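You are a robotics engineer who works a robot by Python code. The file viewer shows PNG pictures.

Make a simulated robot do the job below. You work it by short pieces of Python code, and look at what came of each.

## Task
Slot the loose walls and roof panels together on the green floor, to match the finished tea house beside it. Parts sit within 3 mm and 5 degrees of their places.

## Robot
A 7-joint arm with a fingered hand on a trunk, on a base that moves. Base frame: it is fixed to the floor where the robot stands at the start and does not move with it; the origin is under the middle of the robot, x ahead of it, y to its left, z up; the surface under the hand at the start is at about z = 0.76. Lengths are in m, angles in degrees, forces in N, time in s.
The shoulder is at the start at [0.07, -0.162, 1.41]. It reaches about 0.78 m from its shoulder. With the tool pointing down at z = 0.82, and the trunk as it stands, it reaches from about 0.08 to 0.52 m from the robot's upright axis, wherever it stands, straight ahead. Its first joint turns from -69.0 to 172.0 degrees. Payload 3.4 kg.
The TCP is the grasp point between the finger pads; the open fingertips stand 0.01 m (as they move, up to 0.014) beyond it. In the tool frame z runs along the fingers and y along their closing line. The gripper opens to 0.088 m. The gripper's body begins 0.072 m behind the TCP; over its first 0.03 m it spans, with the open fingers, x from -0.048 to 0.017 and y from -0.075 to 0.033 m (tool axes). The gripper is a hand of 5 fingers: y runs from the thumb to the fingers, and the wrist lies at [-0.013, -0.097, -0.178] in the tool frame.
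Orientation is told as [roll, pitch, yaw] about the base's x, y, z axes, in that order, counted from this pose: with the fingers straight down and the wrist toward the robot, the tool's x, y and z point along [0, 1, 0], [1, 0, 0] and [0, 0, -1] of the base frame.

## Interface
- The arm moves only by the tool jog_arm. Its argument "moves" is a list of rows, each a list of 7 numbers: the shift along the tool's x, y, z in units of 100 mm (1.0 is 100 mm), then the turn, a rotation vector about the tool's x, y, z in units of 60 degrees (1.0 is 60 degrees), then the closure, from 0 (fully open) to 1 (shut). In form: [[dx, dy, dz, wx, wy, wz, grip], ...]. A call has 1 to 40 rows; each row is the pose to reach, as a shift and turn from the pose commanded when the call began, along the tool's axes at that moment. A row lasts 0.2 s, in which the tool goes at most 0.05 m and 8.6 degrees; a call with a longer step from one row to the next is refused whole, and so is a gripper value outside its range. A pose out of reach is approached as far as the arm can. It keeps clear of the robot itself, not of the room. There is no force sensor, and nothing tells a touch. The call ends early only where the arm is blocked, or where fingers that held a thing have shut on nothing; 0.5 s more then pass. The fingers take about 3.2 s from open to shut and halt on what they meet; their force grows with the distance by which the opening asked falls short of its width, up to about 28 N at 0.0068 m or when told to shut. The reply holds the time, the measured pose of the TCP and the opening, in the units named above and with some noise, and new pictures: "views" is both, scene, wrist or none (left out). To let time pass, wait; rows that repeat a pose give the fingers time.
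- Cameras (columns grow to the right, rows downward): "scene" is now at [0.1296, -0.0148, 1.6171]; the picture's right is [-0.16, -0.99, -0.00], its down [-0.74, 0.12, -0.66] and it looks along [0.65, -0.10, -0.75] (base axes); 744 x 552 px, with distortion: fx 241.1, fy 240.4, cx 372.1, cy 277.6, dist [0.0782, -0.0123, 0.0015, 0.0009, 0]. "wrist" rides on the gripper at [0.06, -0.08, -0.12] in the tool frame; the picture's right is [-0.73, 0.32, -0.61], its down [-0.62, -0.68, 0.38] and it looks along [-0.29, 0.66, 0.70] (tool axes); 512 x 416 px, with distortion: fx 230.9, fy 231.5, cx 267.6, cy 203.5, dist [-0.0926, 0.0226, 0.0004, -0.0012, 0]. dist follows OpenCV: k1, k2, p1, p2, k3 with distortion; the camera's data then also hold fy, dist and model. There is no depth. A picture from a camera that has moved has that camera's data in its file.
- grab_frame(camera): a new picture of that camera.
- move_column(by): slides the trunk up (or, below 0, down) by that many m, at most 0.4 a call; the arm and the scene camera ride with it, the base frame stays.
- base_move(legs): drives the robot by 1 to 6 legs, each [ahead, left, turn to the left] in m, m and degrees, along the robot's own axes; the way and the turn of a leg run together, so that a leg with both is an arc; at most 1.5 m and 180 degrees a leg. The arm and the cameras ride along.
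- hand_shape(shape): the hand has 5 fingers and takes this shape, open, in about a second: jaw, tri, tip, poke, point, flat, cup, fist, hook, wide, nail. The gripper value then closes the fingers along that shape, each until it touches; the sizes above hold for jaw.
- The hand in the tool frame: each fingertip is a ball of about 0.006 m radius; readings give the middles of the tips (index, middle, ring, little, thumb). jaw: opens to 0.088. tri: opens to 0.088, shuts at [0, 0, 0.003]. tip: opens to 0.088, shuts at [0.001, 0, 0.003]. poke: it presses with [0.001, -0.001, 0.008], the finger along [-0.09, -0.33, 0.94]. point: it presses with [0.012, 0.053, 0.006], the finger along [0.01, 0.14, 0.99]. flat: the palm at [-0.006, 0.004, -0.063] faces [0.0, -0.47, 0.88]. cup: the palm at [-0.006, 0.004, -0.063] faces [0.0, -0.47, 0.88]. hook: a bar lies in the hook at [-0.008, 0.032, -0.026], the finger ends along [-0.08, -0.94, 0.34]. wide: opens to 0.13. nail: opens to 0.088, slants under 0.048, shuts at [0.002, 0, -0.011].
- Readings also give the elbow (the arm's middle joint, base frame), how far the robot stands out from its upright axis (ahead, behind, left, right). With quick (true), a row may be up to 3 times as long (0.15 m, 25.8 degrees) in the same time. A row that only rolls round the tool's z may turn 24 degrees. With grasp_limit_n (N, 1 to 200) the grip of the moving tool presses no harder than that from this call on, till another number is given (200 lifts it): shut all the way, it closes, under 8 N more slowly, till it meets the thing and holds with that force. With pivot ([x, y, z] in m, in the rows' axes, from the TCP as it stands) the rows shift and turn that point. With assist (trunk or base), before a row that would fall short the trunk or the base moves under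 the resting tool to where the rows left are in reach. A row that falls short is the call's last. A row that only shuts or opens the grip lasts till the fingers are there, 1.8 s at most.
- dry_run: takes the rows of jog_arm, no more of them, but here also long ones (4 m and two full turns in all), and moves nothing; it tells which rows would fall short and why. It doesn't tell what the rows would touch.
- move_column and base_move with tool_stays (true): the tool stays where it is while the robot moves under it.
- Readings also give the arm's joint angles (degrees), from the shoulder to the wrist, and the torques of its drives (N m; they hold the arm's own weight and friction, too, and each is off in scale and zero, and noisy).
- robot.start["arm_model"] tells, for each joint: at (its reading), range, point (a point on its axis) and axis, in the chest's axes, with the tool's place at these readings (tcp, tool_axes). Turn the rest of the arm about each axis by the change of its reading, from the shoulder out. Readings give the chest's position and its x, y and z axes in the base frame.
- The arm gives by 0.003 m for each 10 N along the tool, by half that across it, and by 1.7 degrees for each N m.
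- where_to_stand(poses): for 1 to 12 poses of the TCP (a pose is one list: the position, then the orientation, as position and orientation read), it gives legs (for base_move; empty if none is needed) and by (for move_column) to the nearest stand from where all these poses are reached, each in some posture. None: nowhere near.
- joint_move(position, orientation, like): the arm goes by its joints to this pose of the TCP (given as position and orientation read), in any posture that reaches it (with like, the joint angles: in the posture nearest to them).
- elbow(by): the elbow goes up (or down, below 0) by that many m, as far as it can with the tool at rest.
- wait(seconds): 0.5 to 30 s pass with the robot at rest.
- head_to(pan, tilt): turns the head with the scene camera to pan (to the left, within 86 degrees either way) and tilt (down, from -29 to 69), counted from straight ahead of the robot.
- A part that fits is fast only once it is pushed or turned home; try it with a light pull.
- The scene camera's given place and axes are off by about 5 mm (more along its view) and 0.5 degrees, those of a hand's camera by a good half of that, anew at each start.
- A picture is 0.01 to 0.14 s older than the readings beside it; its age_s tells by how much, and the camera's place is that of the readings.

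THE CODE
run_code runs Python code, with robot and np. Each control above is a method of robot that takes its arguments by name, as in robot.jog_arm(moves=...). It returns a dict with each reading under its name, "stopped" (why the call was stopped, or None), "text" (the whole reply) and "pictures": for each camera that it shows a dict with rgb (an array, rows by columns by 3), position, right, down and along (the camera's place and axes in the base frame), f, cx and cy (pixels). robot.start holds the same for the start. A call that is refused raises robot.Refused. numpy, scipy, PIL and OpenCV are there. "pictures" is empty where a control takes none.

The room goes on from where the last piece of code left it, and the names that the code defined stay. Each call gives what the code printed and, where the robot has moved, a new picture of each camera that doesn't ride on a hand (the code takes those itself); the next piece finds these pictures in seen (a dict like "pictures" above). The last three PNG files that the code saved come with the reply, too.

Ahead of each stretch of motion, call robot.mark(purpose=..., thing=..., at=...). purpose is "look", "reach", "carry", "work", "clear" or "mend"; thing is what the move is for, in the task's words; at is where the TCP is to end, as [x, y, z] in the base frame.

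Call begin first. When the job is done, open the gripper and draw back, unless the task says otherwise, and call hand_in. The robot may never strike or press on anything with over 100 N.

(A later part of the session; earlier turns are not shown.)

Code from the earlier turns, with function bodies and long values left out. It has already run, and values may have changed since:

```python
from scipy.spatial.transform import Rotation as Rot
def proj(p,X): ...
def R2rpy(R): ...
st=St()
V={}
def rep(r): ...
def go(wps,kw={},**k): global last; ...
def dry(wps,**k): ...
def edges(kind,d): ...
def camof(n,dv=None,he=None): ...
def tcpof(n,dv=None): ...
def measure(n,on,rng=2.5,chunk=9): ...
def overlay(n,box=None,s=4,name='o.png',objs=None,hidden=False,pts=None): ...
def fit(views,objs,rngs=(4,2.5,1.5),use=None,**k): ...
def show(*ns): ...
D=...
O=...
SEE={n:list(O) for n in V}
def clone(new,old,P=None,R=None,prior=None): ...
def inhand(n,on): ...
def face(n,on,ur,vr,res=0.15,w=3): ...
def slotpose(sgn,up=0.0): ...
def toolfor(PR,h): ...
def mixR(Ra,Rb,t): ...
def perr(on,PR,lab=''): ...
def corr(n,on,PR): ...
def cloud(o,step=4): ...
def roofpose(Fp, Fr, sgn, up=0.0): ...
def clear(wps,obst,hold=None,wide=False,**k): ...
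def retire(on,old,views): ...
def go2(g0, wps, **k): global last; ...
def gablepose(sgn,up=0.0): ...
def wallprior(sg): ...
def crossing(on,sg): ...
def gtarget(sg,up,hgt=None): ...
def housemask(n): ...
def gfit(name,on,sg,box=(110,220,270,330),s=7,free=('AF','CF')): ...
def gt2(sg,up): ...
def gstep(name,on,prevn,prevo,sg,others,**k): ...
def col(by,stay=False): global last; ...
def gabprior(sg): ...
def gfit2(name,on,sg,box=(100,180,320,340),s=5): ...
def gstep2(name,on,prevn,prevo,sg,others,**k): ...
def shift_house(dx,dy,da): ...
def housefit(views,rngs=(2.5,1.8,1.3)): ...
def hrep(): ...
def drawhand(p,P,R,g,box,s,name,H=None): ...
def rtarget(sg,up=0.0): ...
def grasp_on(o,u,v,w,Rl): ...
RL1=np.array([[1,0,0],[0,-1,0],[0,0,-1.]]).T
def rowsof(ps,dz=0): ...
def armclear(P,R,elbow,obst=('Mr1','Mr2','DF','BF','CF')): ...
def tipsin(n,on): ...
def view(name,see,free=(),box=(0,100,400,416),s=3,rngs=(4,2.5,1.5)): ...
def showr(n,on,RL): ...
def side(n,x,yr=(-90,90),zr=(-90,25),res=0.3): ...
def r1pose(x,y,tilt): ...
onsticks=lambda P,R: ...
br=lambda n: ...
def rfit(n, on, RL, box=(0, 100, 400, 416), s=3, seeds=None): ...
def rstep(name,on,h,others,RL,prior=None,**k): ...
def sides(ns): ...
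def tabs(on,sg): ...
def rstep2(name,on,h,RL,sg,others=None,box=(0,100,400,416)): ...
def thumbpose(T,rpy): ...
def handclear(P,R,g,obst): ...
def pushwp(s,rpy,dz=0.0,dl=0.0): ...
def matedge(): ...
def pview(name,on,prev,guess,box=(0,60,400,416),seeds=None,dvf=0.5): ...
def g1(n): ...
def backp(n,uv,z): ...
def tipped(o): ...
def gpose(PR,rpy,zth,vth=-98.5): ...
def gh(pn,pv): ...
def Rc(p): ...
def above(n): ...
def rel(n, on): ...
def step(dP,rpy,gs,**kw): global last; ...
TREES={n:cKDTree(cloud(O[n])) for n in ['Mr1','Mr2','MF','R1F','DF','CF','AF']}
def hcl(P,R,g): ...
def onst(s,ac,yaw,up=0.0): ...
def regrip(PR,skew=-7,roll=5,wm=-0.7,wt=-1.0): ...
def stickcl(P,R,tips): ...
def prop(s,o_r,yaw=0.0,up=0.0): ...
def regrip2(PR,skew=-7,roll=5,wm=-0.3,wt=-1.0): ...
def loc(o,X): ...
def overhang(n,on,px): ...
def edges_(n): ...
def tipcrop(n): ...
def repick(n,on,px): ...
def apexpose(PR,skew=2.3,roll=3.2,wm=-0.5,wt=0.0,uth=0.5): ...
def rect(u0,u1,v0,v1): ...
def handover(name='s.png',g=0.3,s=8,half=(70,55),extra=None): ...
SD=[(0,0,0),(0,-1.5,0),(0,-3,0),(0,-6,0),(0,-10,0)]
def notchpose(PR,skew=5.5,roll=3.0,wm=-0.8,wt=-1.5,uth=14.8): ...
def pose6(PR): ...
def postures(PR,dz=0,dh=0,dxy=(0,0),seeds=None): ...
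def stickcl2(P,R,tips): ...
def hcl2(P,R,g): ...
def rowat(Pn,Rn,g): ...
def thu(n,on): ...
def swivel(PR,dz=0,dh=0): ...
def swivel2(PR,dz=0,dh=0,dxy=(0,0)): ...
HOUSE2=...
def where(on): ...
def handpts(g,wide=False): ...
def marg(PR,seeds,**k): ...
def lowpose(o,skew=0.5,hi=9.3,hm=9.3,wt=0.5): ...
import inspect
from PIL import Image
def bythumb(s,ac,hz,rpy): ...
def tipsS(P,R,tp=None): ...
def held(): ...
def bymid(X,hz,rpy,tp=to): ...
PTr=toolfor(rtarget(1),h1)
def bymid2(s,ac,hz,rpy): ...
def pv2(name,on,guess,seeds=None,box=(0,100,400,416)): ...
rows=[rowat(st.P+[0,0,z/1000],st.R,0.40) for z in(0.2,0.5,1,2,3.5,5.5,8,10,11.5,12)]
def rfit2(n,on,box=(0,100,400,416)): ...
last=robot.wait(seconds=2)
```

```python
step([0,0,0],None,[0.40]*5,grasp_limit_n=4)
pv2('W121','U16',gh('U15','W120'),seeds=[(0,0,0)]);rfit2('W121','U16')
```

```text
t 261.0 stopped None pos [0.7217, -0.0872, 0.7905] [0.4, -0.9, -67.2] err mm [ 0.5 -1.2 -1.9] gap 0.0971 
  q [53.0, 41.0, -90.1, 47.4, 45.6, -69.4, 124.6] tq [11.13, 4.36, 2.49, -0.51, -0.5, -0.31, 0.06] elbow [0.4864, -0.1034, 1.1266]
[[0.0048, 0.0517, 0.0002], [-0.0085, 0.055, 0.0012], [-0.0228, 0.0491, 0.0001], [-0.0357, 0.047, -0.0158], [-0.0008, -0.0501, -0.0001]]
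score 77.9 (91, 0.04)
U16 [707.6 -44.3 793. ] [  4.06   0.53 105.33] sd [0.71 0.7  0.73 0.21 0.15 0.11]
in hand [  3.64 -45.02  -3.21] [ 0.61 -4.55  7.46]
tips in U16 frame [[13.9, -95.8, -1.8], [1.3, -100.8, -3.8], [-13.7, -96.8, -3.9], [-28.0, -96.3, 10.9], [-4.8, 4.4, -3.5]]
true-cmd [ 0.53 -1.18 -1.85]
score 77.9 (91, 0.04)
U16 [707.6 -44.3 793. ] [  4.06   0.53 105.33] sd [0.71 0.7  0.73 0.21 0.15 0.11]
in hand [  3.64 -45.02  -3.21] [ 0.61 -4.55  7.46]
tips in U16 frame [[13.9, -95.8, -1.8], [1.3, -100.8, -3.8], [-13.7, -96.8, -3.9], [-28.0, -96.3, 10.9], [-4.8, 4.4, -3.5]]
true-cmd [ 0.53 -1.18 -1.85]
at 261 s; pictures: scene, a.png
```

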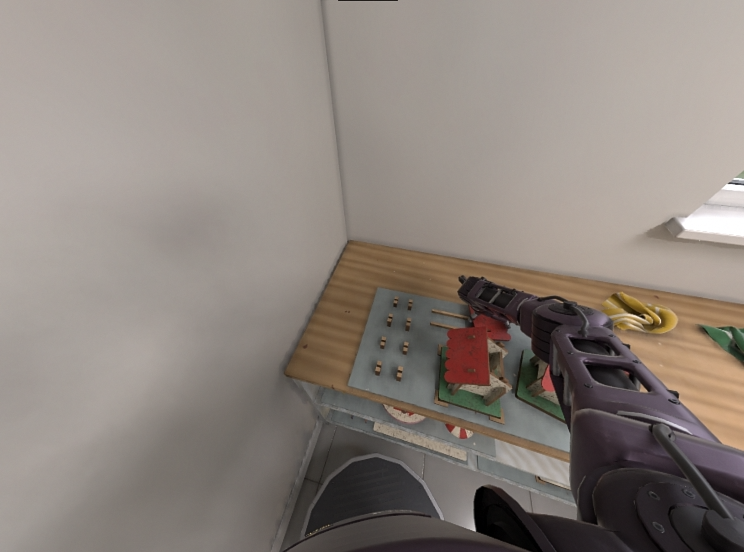

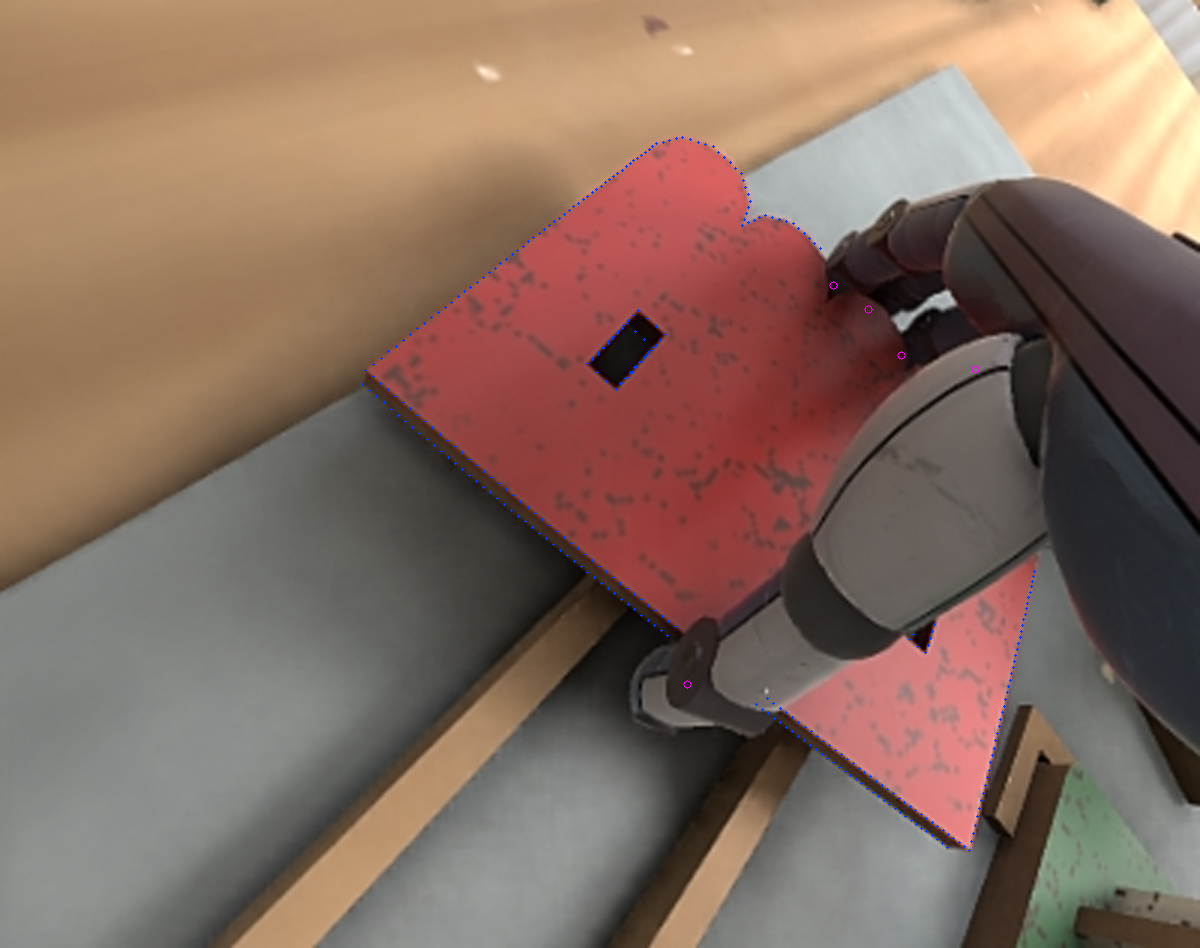

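```python
import io,contextlib
def quick(name,on,pn,pv):
    with contextlib.redirect_stdout(io.StringIO()):
        pv2(name,on,gh(pn,pv),seeds=[(0,0,0)]);rfit2(name,on)
    p,r_=inhand(name,on);print(name,last['time'],(p*1000).round(2),Rot.from_matrix(r_@RL1).as_rotvec(degrees=True).round(2),len(measure(name,on,1.0)),(np.array(last['fingertips'])*1000)[[0,1,2,4]].round(1).tolist(),last['finger_gap'])
k=121;j=16;cr=[]
for i in range(4):
    last=robot.wait(seconds=0.73)
    quick('W%d'%(k+1),'U%d'%(j+1),'U%d'%j,'W%d'%k);k+=1;j+=1
im=lambda n:(V[n]['rgb'] if 'rgb' in V[n] else V[n]['img'])
ns=['W119','W120','W121','W122','W123','W124','W125','W53']
Image.fromarray(np.clip((np.vstack([np.hstack([im(n)[270:360,195:285] for n in ns[:4]]),np.hstack([im(n)[270:360,195:285] for n in ns[4:]])])/255)**0.7*255,0,255).astype(np.uint8)).resize((1440,720),Image.BICUBIC).save('b.png')
Image.fromarray(np.clip((np.vstack([np.hstack([im(n)[150:240,250:340] for n in ns[:4]]),np.hstack([im(n)[150:240,250:340] for n in ns[4:]])])/255)**0.6*255,0,255).astype(np.uint8)).resize((1440,720),Image.BICUBIC).save('c.png')
```

```text
W122 261.7 [  3.64 -45.02  -3.21] [ 0.61 -4.55  7.46] 90 [[4.8, 51.7, 0.2], [-8.5, 55.0, 1.2], [-22.8, 49.1, 0.1], [-0.8, -50.1, -0.1]] 0.0971
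W123 262.4 [  3.64 -45.02  -3.2 ] [ 0.61 -4.55  7.46] 90 [[4.8, 51.7, 0.2], [-8.5, 55.0, 1.2], [-22.8, 49.1, 0.1], [-0.8, -50.1, -0.1]] 0.0971
W124 263.1 [  3.63 -45.01  -3.2 ] [ 0.6  -4.56  7.46] 91 [[4.8, 51.7, 0.2], [-8.5, 55.0, 1.2], [-22.8, 49.1, 0.1], [-0.8, -50.1, -0.1]] 0.0971
W125 263.8 [  3.63 -45.02  -3.21] [ 0.61 -4.55  7.46] 90 [[4.8, 51.7, 0.2], [-8.5, 55.0, 1.2], [-22.8, 49.1, 0.1], [-0.8, -50.1, -0.1]] 0.0971
at 264 s; pictures: scene, a.png, b.png, c.png
```

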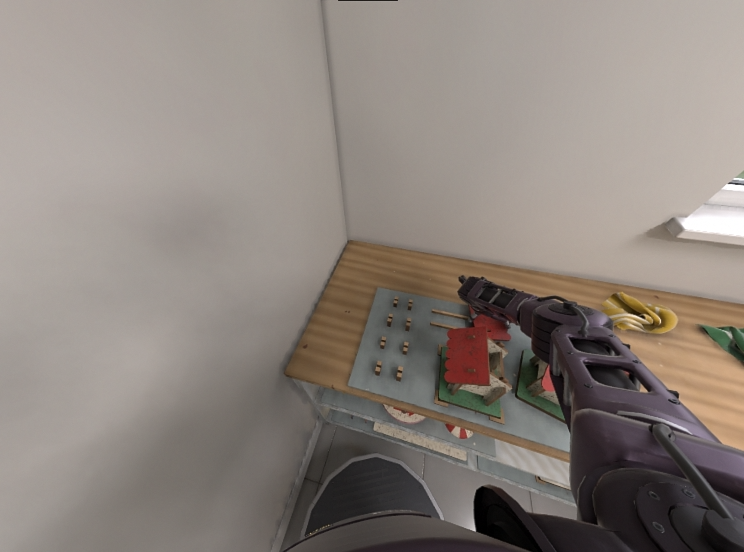

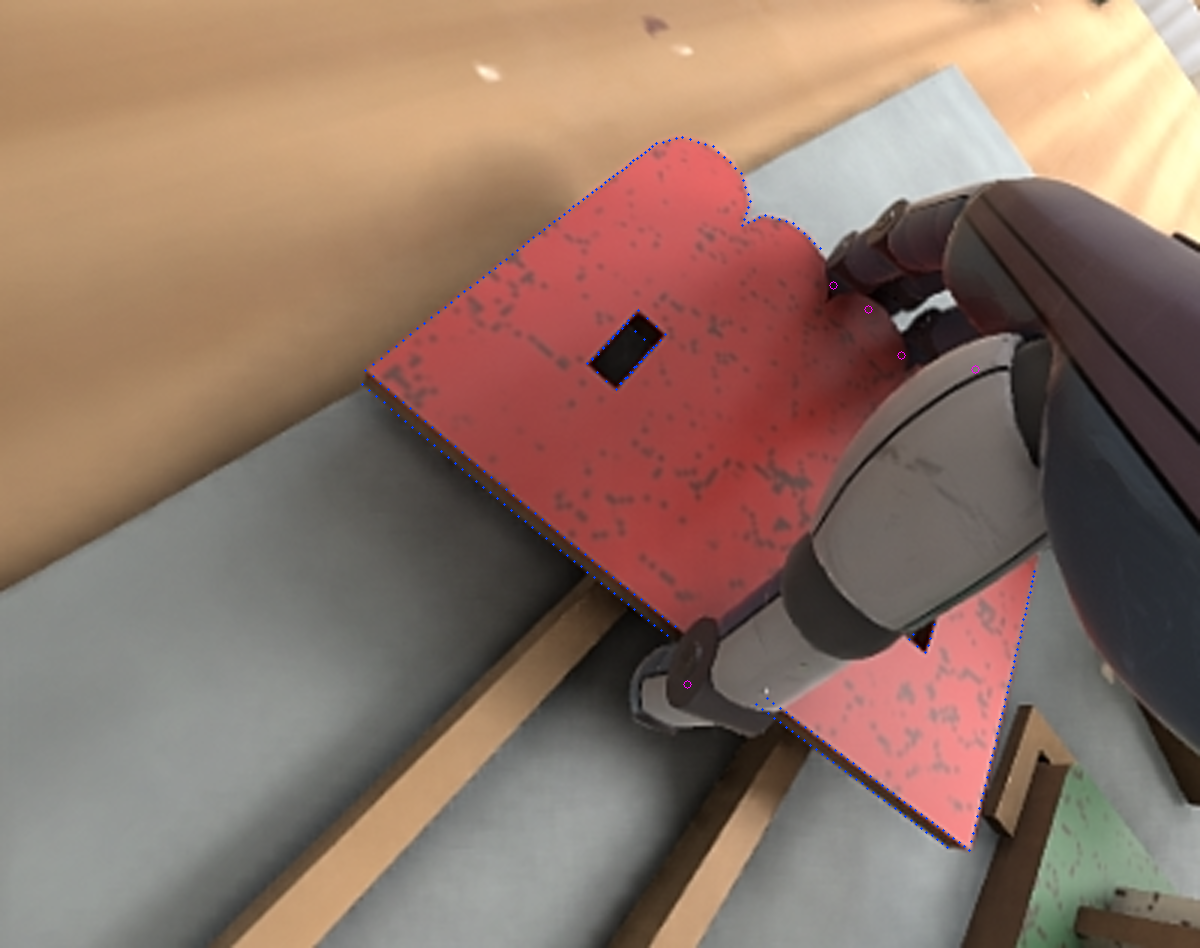

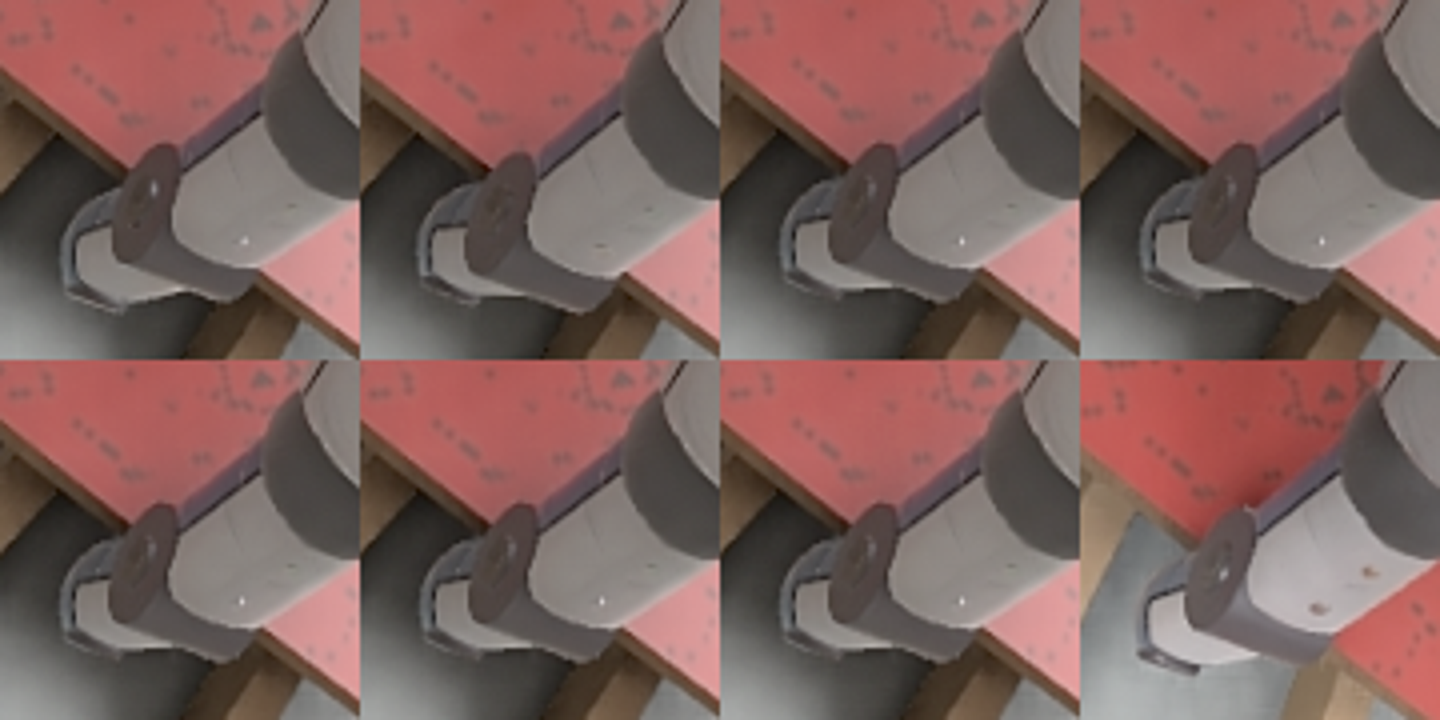

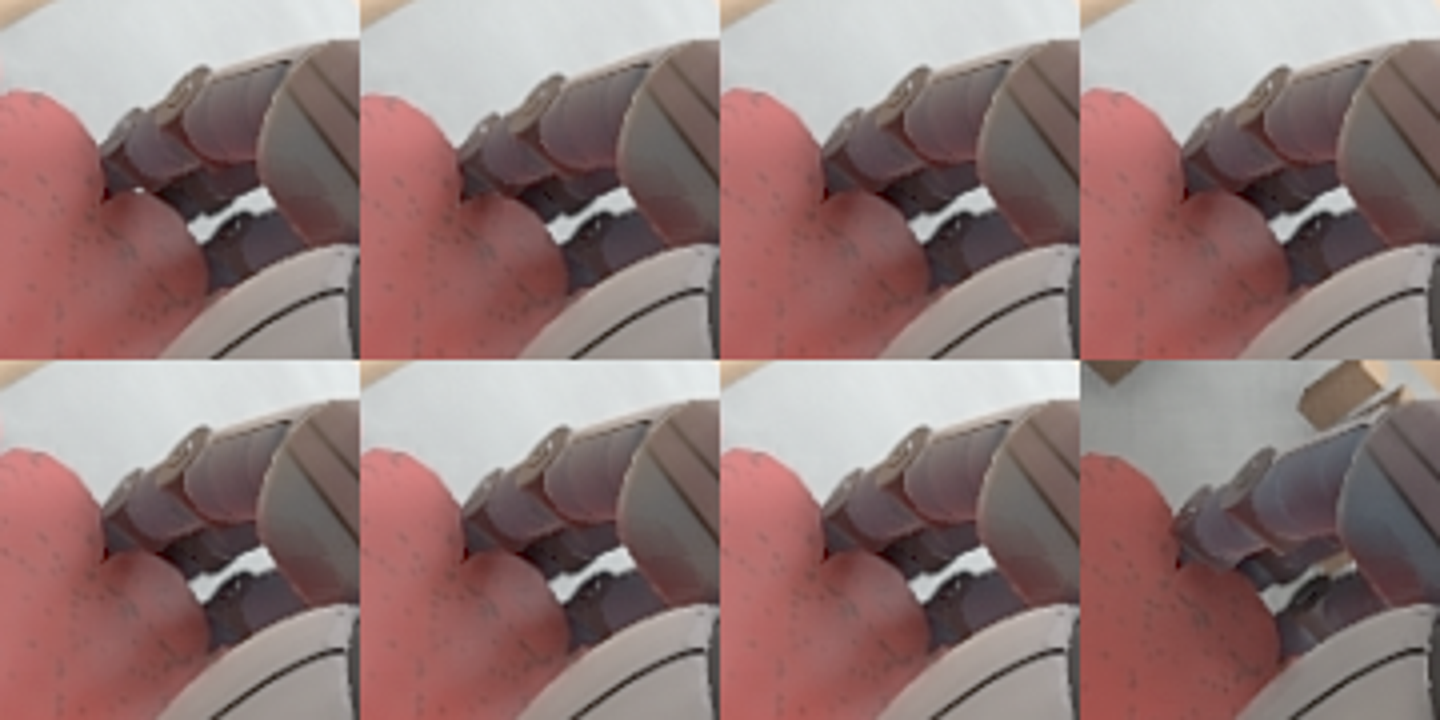

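```python
h2=inhand('W125','U20')
T0=toolfor(rtarget(1),h2);TH=toolfor(rtarget(1,0.030),h2);T9=toolfor(rtarget(1,0.008),h2)
for T_ in(T0,T9,TH): print(T_[0],R2rpy(T_[1]),hcl2(*T_,0.28),hcl2(*T_,0.2))
wp=[(st.P+[-0.002,0,0.03],mixR(st.R,TH[1],0.08),0.40,0.006),(np.array([0.70,-0.095,0.90]),mixR(st.R,TH[1],0.65),0.40),(np.array([0.655,-0.102,0.95]),mixR(st.R,TH[1],0.92),0.40),(TH[0]+[0.04,0.003,0.008],TH[1],0.40),(TH[0],TH[1],0.40,0.008)]
dry(wp,v=0.012,w=3)
g_=st.g;st.g=0.28;clear([(w_[0],w_[1],0.28)+tuple(w_[3:]) for w_ in wp],['Mr1','Mr2','R1F','DF','CF','BF'],hold=('roof',h2),wide=True,v=0.012,w=3);st.g=g_
CH=np.array(last['chest position']);CA=np.array(last['chest axes']).T
qq=np.array(last['joint angles'])
for w_ in wp:
    p=postures(w_[:2],seeds=[qq]);print(p);qq=p[0][1] if p else qq
print(list(TREES))
```

```text
[ 0.5272 -0.0895  0.9111] [  9.6135  33.7642 -76.6479] (-5, 'R1F', [0, -53, 3, 7]) (-3, 'R1F', [0, -58, 3, 7])
[ 0.5275 -0.0941  0.9177] [  9.6135  33.7642 -76.6479] (-3, 'R1F', [0, -53, 3, 7]) (-1, 'R1F', [0, -58, 3, 7])
[ 0.5285 -0.1066  0.9357] [  9.6135  33.7642 -76.6479] (13, 'Mr1', [7, 57, -27, 8]) (9, 'Mr1', [7, 61, -27, 8])
31 every row is in reach
fingertips at the last pose, as now bent (base frame): [[0.545, -0.15, 0.906], [0.532, -0.154, 0.901], [0.517, -0.151, 0.904], [0.503, -0.161, 0.916], [0.52, -0.067, 0.962]]
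clearance hand/part: 49R1F/62CF 51R1F/61CF 52R1F/61CF 54R1F/61CF 57R1F/61CF 59Mr2/60CF 56Mr2/60CF 51Mr2/58CF 46Mr2/56CF 42Mr2/54CF 37Mr2/50CF 33Mr2/46CF 31Mr2/39R1F 31Mr2/31R1F 31Mr2/28R1F 30Mr2/32R1F 27Mr2/37Mr2 21Mr2/34Mr1 14Mr2/32Mr1 7Mr2/29Mr1 5Mr1/29Mr1 6Mr1/29Mr1 10Mr1/28DF 10Mr1/27DF 12Mr1/26DF 12Mr1/25BF 13Mr1/24BF 12Mr1/23BF 13Mr1/21BF 13Mr1/20BF 13Mr1/20BF
[(17, array([  68.,   46., -117.,   59.,   62.,  -64.,  133.]), array([ 0.51, -0.12,  1.18]), 62)]
[(20, array([  79.,   66., -112.,   80.,   72.,  -61.,  131.]), array([ 0.48, -0.21,  1.24]), 134)]
[(18, array([  82.,   81., -107.,   97.,   75.,  -63.,  132.]), array([ 0.43, -0.27,  1.26]), 180)]
[(21, array([ 62.,  92., -93., 118.,  66., -60., 145.]), array([ 0.39, -0.31,  1.27]), 176)]
[(19, array([ 52.,  96., -90., 125.,  60., -56., 152.]), array([ 0.37, -0.32,  1.28]), 169)]
['Mr1', 'Mr2', 'MF', 'R1F', 'DF', 'CF', 'AF']
at 264 s; pictures: scene
```

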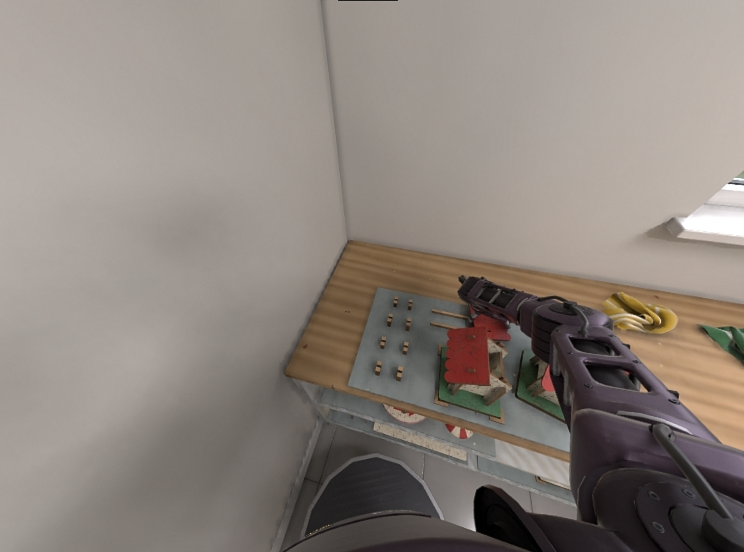

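```python
T20=toolfor(rtarget(1,0.018),h2);HV=(T20[0]+[0,0,0.010],T20[1])
wp=[(st.P+[-0.002,0,0.03],mixR(st.R,TH[1],0.08),0.40,0.006),(np.array([0.705,-0.086,0.90]),mixR(st.R,TH[1],0.62),0.40),(np.array([0.665,-0.086,0.958]),mixR(st.R,TH[1],0.88),0.40),(np.array([0.572,-0.090,0.958]),TH[1],0.40),(HV[0],HV[1],0.40,0.008)]
dry(wp,v=0.012,w=3)
g_=st.g;st.g=0.28;clear([(w_[0],w_[1],0.28)+tuple(w_[3:]) for w_ in wp],['Mr1','Mr2','R1F','DF','CF','BF'],hold=('roof',h2),wide=True,v=0.012,w=3);st.g=g_
def mcl(P,R,g):
    H=handpts(g,True);X=H[:,:3]@R.T+P;d=np.array([TREES[k].query(X)[0]-H[:,3] for k in('Mr1','Mr2')]);i,j=np.unravel_index(d.argmin(),d.shape);return round(1000*d.min()),(H[j]*1000).round().astype(int).tolist()
for T_ in(T0,T9,T20,HV): print(mcl(*T_,0.28),mcl(*T_,0.19))
```

```text
32 every row is in reach
fingertips at the last pose, as now bent (base frame): [[0.544, -0.143, 0.906], [0.531, -0.147, 0.902], [0.516, -0.144, 0.904], [0.502, -0.154, 0.916], [0.519, -0.06, 0.962]]
clearance hand/part: 49R1F/62CF 51R1F/61CF 52R1F/61CF 54R1F/61CF 57R1F/61CF 59Mr2/60CF 56Mr2/60CF 52Mr2/59CF 48Mr2/57CF 45Mr2/56CF 42Mr2/53CF 41Mr2/44R1F 42Mr2/36R1F 45Mr2/29R1F 47Mr2/28R1F 48Mr2/33R1F 46Mr2/38R1F 41Mr2/37DF 34Mr2/33DF 27Mr2/32DF 24Mr1/31DF 25Mr1/30DF 27Mr1/30DF 29Mr1/30DF 29Mr1/30DF 29Mr1/30BF 28Mr1/28BF 26Mr1/26BF 24Mr1/23BF 22R1F/20BF 19R1F/18BF 16R1F/16BF
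(17, [-23, 57, -27, 8]) (13, [-23, 62, -27, 8])
(15, [-23, 57, -27, 8]) (10, [-23, 62, -27, 8])
(14, [-8, 57, -27, 8]) (9, [-8, 62, -27, 8])
(18, [7, 57, -27, 8]) (13, [7, 62, -27, 8])
at 264 s; pictures: scene
```

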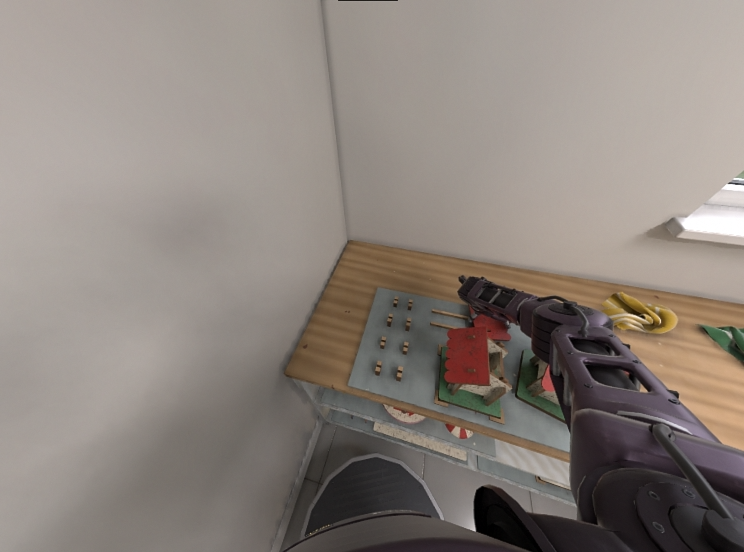

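```python
robot.mark(purpose='carry',thing='second roof panel',at=T0[0].tolist())
go([(st.P+[0,0,0.006],mixR(st.R,TH[1],0.015),0.40,0.003)]+wp[:3],v=0.009,w=2.2)
print(last['fingertips'])
quick('W126','U21','U20','W125')
```

```text
t 269.0 stopped None pos [0.6664, -0.0883, 0.9566] [8.7, 29.5, -75.4] err mm [ 1.4 -2.3 -1.4] gap 0.0981 
  q [57.6, 77.9, -75.8, 95.8, 70.6, -72.1, 131.3] tq [6.85, 5.88, 5.01, 0.39, -0.14, 0.13, 0.08] elbow [0.4393, -0.2593, 1.2321]
[[0.0048, 0.0517, 0.0002], [-0.0085, 0.055, 0.0012], [-0.0228, 0.0491, 0.0001], [-0.0357, 0.047, -0.0158], [-0.0008, -0.0501, -0.0001]]
W126 269.0 [  3.7  -45.13  -3.84] [ 1.14 -5.1   7.54] 92 [[4.8, 51.7, 0.2], [-8.5, 55.0, 1.2], [-22.8, 49.1, 0.1], [-0.8, -50.1, -0.1]] 0.0981
at 269 s; pictures: scene, a.png
```

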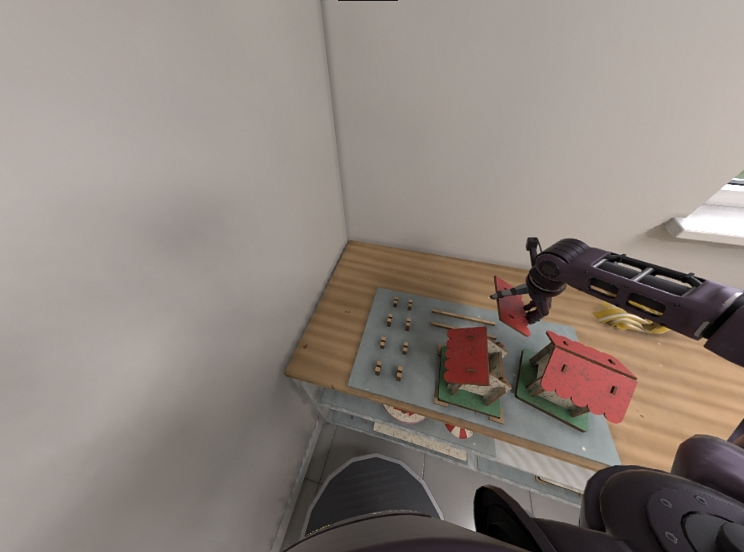

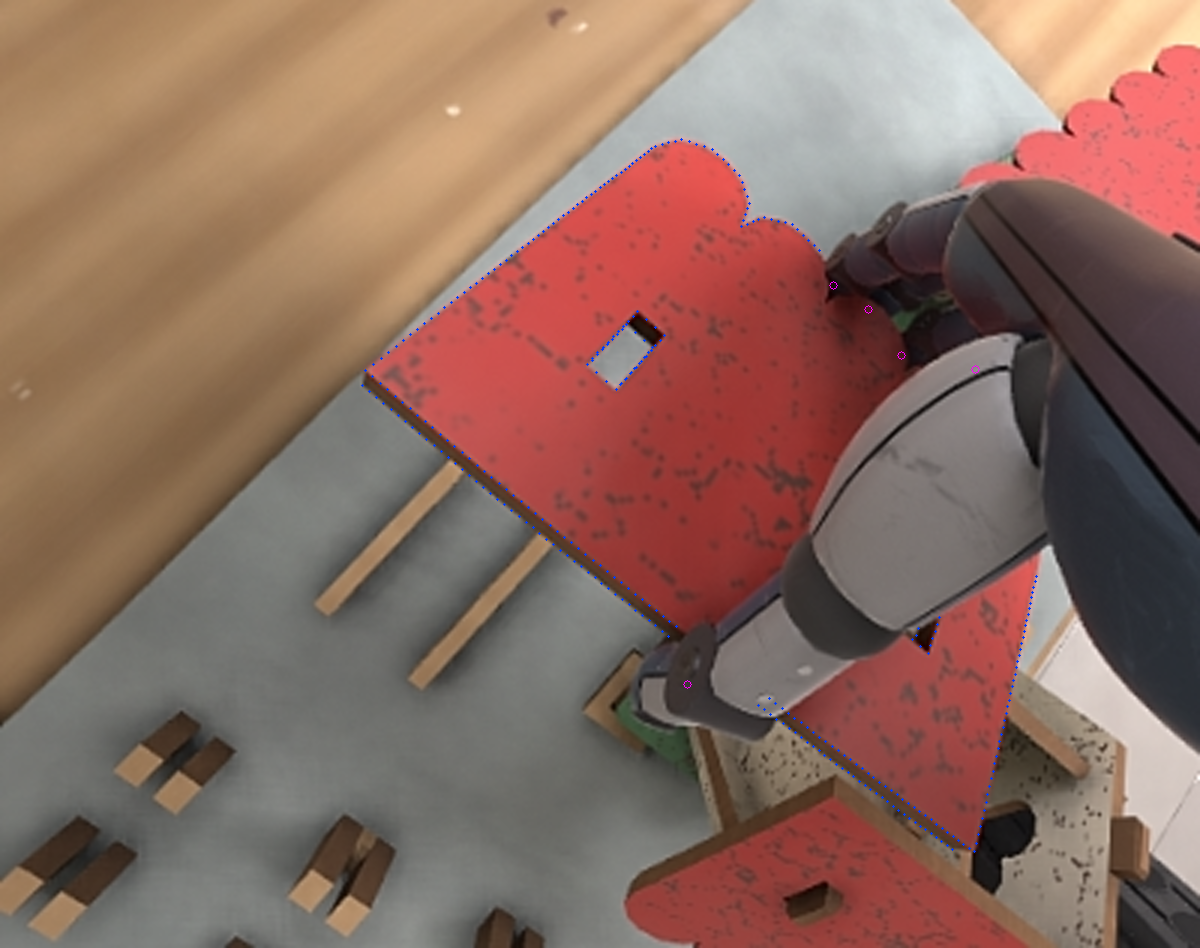

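```python
h2=inhand('W126','U21')
T20=toolfor(rtarget(1,0.018),h2);HV=(T20[0]+[-0.001,0.0015,0.011],T20[1])
wp=[(np.array([0.572,-0.089,0.959]),T20[1],0.40),(HV[0],HV[1],0.40,0.007)]
go(wp,v=0.009,w=2.2)
print(last['fingertips'])
quick('W127','U22','U21','W126');print(HOUSE2)
V['W127']['sg']=[2]*3+[0.15]*3;SEE['W127']=['U22']+HOUSE2
overlay('W127',(0,0,512,416),3,'a.png')
```

```text
t 273.7 stopped None pos [0.5295, -0.1007, 0.9365] [10.2, 33.0, -76.5] err mm [ 2.5 -2.4 -0.1] gap 0.0944 
  q [45.7, 94.5, -83.1, 126.1, 57.5, -57.8, 155.4] tq [3.63, 6.76, 3.87, 0.94, -0.19, 0.02, 0.05] elbow [0.3793, -0.3117, 1.277]
[[0.0049, 0.0518, 0.0012], [-0.0085, 0.055, 0.0012], [-0.0228, 0.0491, 0.0001], [-0.0357, 0.047, -0.0158], [0.0007, -0.0531, -0.0003]]
W127 273.7 [  3.84 -45.58  -2.19] [ 0.38 -6.19  7.47] 86 [[4.9, 51.8, 1.2], [-8.5, 55.0, 1.2], [-22.8, 49.1, 0.1], [0.7, -53.1, -0.3]] 0.0944
['F', 'AF', 'CF', 'DF', 'BF', 'R1F']
at 274 s; pictures: scene, a.png
```

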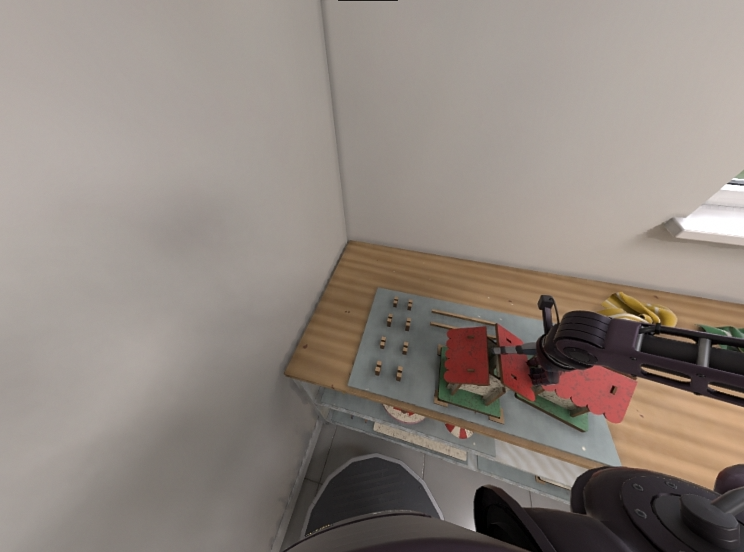

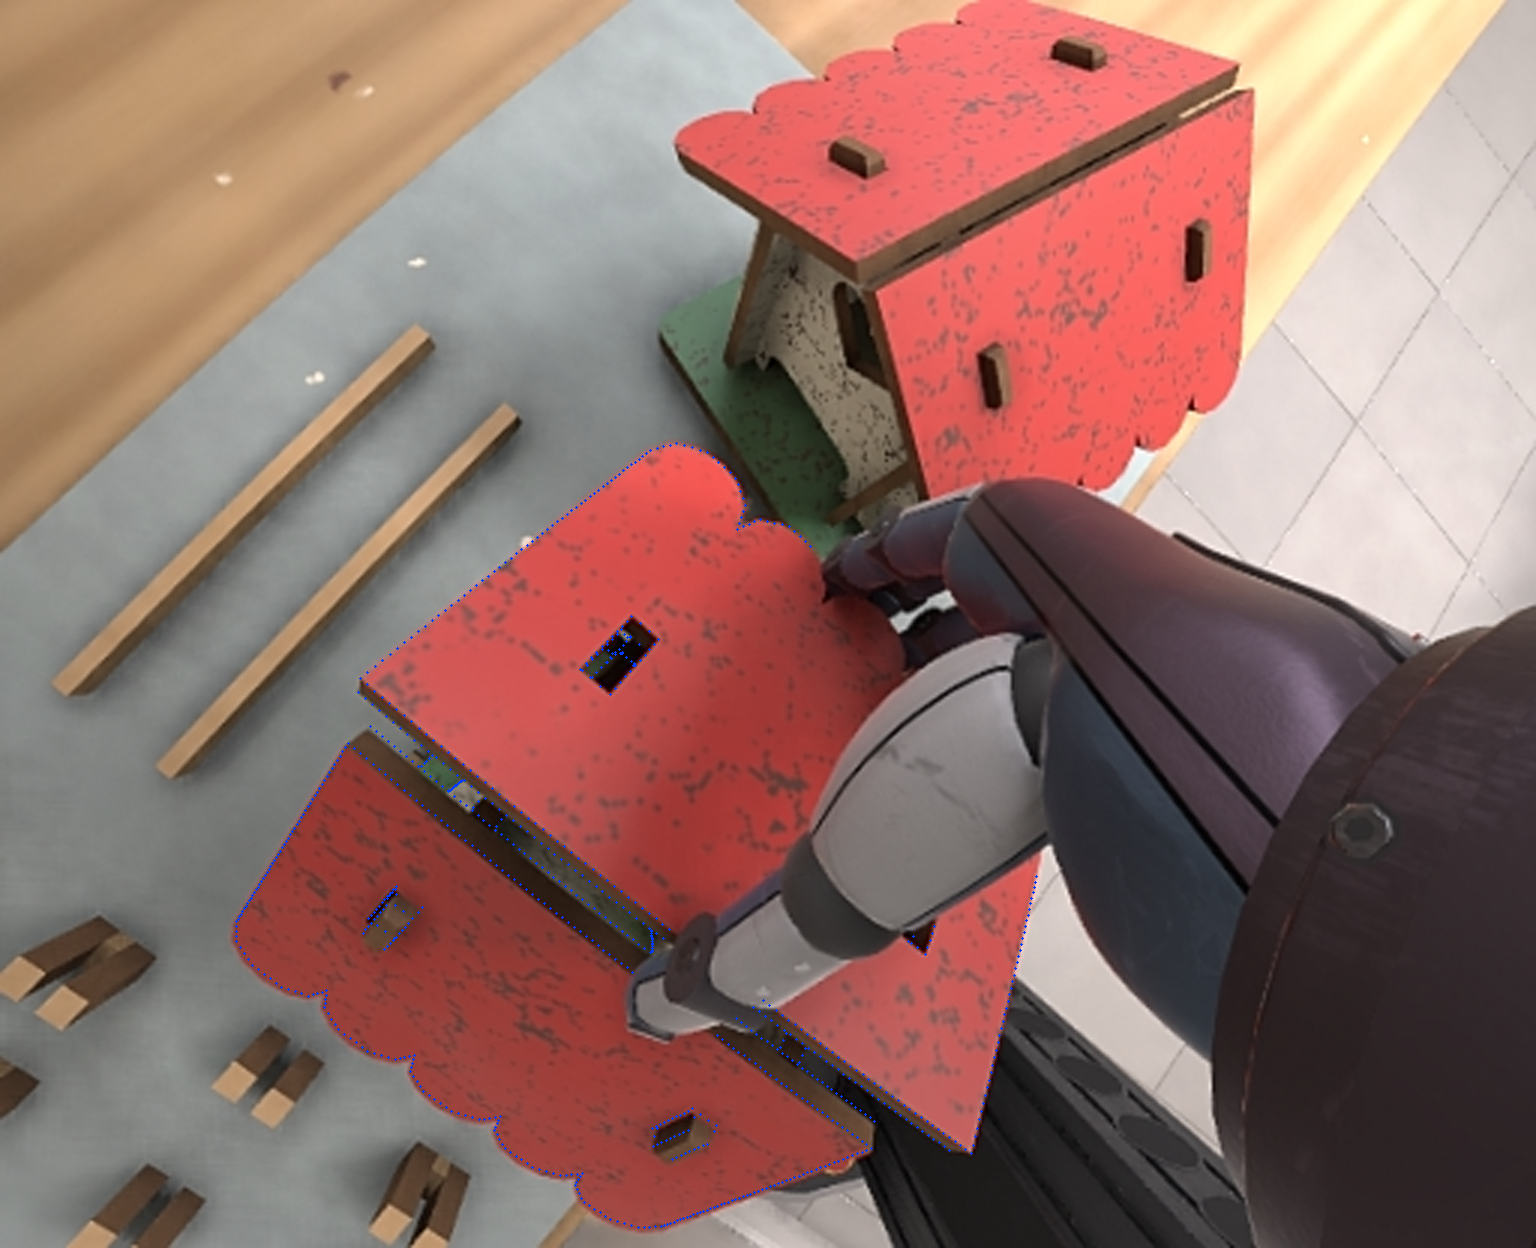

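```python
def regview(n,on,use=('R1F',),box=(0,130,400,416)):
    h=inhand(n,on);V[n]['sg']=[2]*3+[0.15]*3;SEE[n]=[on]+HOUSE2
    s1=fit([n],[],rngs=(2.5,1.8,1.3),use=list(use));P,R=tcpof(n);clone(on,'R2',P+R@h[0],R@h[1])
    print(s1,'dv',V[n]['dv'].round(2),'true-cmd',((P-V[n]['cmdP'])*1000).round(2),Rot.from_matrix(R@st.R.T).as_rotvec(degrees=True).round(2))
    perr(on,rtarget(1));tabs(on,1);overlay(n,box,4,'a.png')
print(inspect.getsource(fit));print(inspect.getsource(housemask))
regview('W127','U22');perr('R1F',rtarget(-1));tabs('R1F',-1);print(D)
```

```text
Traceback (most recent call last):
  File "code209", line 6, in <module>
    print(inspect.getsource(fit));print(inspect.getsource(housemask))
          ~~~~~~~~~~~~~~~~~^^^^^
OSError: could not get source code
at 274 s; pictures: none, as the robot has not moved
```

```python
regview('W127','U22');perr('R1F',rtarget(-1));tabs('R1F',-1);print(D)
```

```text
{('W127', 'R1F'): (81, 0.06)} dv [ 0.06 -0.38 -0.65 -0.19 -0.    0.02] true-cmd [ 2.53 -2.82 -0.74] [-0.37 -0.1   0.13]
 U22 off target mm (u,v,w) [ 1.54  5.15 25.28] deg [-1.21  1.05  0.17]
BF tab top - hole mouth (u,v,w) [ -1.52  -4.4  -16.44]
DF tab top - hole mouth (u,v,w) [ -1.15  -4.66 -14.89]
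 R1F off target mm (u,v,w) [-0.59 -0.09  0.56] deg [ 0.28 -0.    0.07]
BF tab top - hole mouth (u,v,w) [ 0.49  0.33 10.12]
DF tab top - hole mouth (u,v,w) [ 0.63  0.44 10.12]
{'Ls': np.float64(58.16319264078843), 'Hs': np.float64(115.1942267603955), 'cs': np.float64(42.05278090012764), 'hs': np.float64(3.2418233929728024), 'sb': np.float64(57.35021069584754), 'ww': np.float64(12.96319944742562), 'w0': np.float64(60.16405762832258), 'w1': np.float64(89.98469873097368), 't': np.float64(5.999142908500551), 'tw': 19.8, 'td': 8.5, 'Wg': np.float64(58.16559957504929), 'cg': np.float64(42.0518097287079), 'He': np.float64(114.78068666648015), 'Hp': np.float64(155.47634594591122), 'gm': np.float64(36.07771521229093), 'gb': np.float64(8.245352306183669), 'gh': np.float64(10.102880047329407), 'ar': np.float64(25.41850420824281), 'gt': np.float64(57.49002037154781), 'Fa': np.float64(75.2996528046482), 'Fb': np.float64(75.30933374541229), 'cf': np.float64(42.126541038163786), 'fs': np.float64(3.2705414889744238), 'fl': np.float64(20.329560315752175), 'Ft': np.float64(13.983512125137022), 'Lr': np.float64(70.29734512162895), 'Wr': np.float64(97.59936594685209), 'cr': np.float64(42.164580693010485), 'rs': np.float64(3.6346827111430735), 'rm': np.float64(35.613514223074034), 'rb': np.float64(8.396423145710765), 'tr': np.float64(6.0700018643141), 'Ma': np.float64(319.7071431169371), 'Mb': np.float64(180.14000451177336)}
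at 274 s; pictures: a.png
```

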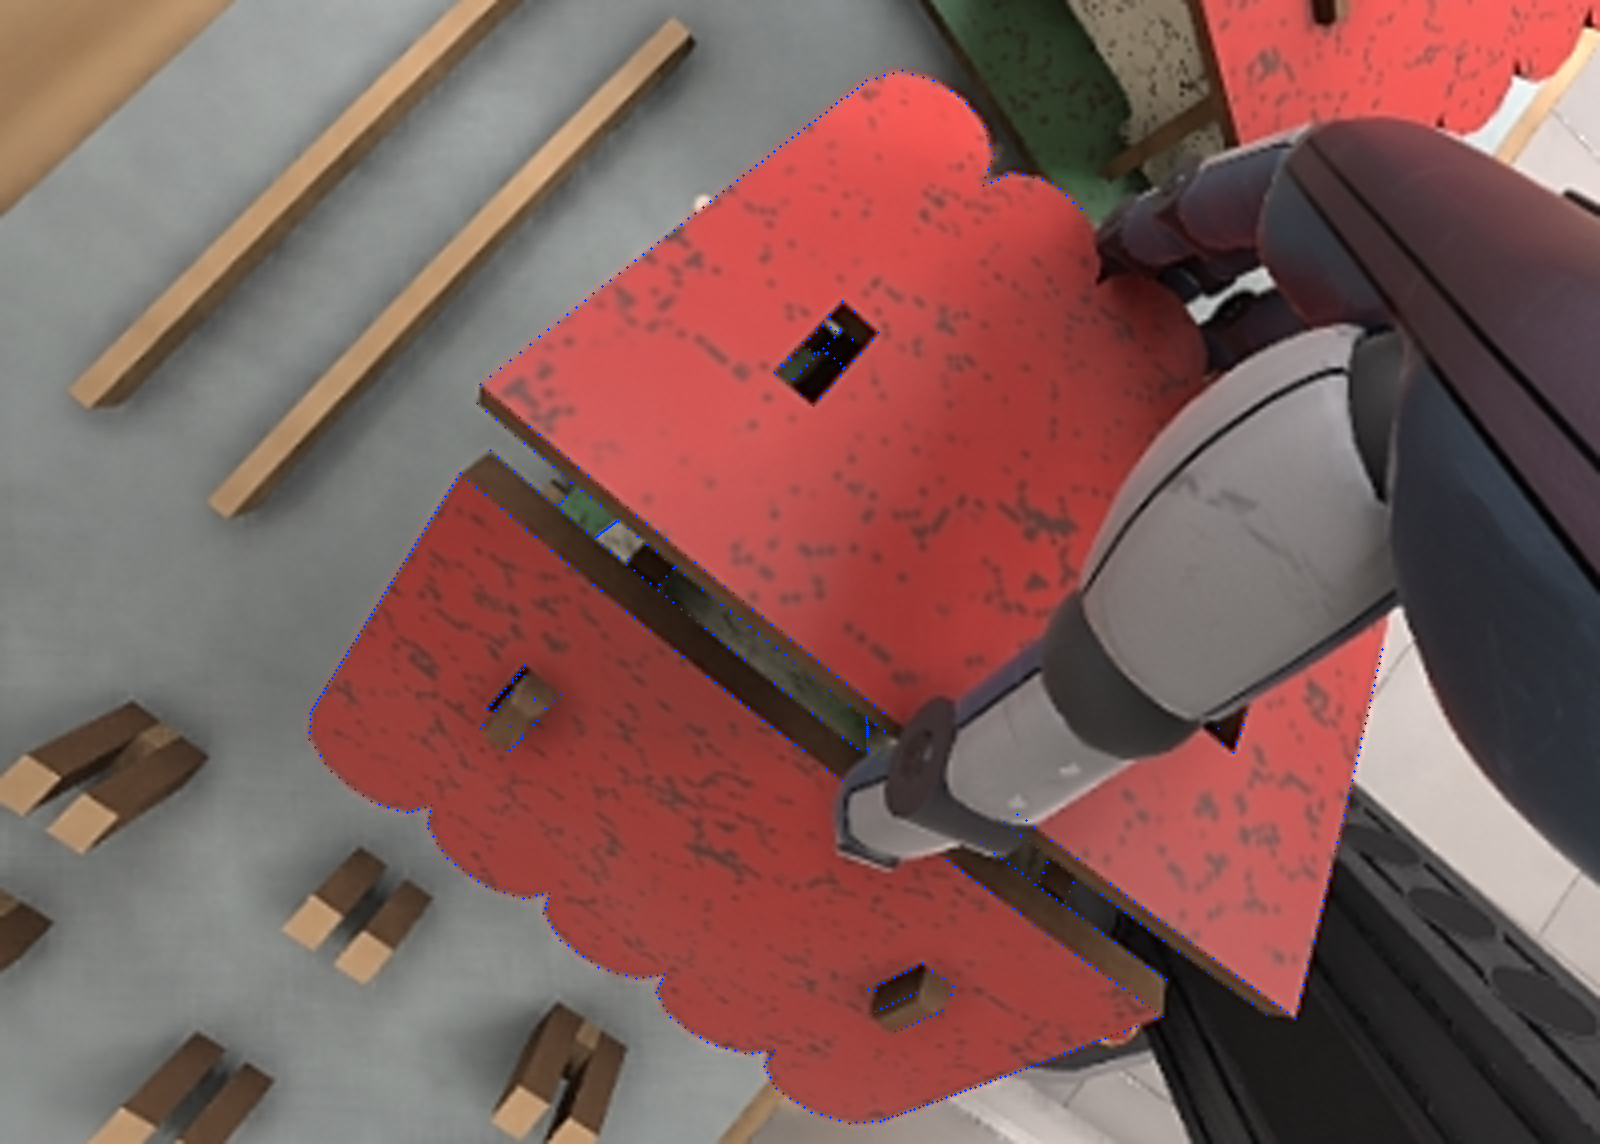

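```python
def ptilt(up,th,du=0,dv=0):
    P,R=rtarget(1,up/1000);m=np.array([0,-D['rm'],-D['tr']/2])/1000;R2_=R@Rot.from_rotvec([th,0,0],degrees=True).as_matrix()
    return P+R@(m+np.array([du,dv,0])/1000)-R2_@m,R2_
def aim(n,on,PR):
    T_=toolfor(PR,inhand(n,on));Pt,Rt=tcpof(n);return st.P+(T_[0]-Pt),T_[1]@Rt.T@st.R,T_
Pn,Rn,T_=aim('W127','U22',ptilt(13.5,4));print(Pn,R2rpy(Rn),mcl(*T_,0.28),hcl2(*T_,0.28))
T2=toolfor(ptilt(6.5,5),inhand('W127','U22'));print(mcl(*T2,0.28),mcl(*T2,0.2),hcl2(*T2,0.28))
dry([(Pn,Rn,0.40)],v=0.003,w=1)
assert mcl(*T_,0.28)[0]>7
go([(Pn,Rn,0.40)],v=0.003,w=1)
quick('W128','U23','U22','W127');regview('W128','U23')
```

```text
[ 0.5251 -0.095   0.9226] [ 12.0527  38.2195 -76.2867] (13, [-8, 57, -27, 8]) (6, 'R1F', [0, -53, 3, 7])
(14, [7, 52, -42, 9]) (11, [-8, 56, -42, 9]) (0, 'R1F', [0, -53, 3, 7])
6 every row is in reach
fingertips at the last pose, as now bent (base frame): [[0.541, -0.135, 0.889], [0.528, -0.139, 0.885], [0.513, -0.137, 0.887], [0.499, -0.147, 0.898], [0.517, -0.056, 0.954]]
t 275.2 stopped None pos [0.5266, -0.0972, 0.9208] [12.5, 38.2, -75.9] err mm [ 1.5 -2.2 -1.8] gap 0.0943 
  q [43.5, 94.7, -85.9, 123.7, 56.2, -47.7, 156.3] tq [2.74, 7.69, 3.47, 1.21, -0.23, 0.16, 0.07] elbow [0.3778, -0.3129, 1.2798]
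W128 275.2 [  3.83 -45.14  -1.82] [ 0.13 -6.45  7.53] 86 [[4.6, 53.2, 0.6], [-8.5, 55.0, 1.2], [-22.8, 49.1, 0.1], [1.0, -51.6, 0.1]] 0.0943
{('W128', 'R1F'): (86, 0.06)} dv [ 0.86 -0.59 -0.46 -0.28  0.02 -0.  ] true-cmd [ 2.33 -2.83 -2.3 ] [-0.22 -0.32  0.11]
 U23 off target mm (u,v,w) [-0.22 -1.62 14.41] deg [3.88 0.05 0.07]
BF tab top - hole mouth (u,v,w) [-0.02  1.51 -1.67]
DF tab top - hole mouth (u,v,w) [ 0.37  1.41 -1.59]
at 275 s; pictures: scene, a.png
```

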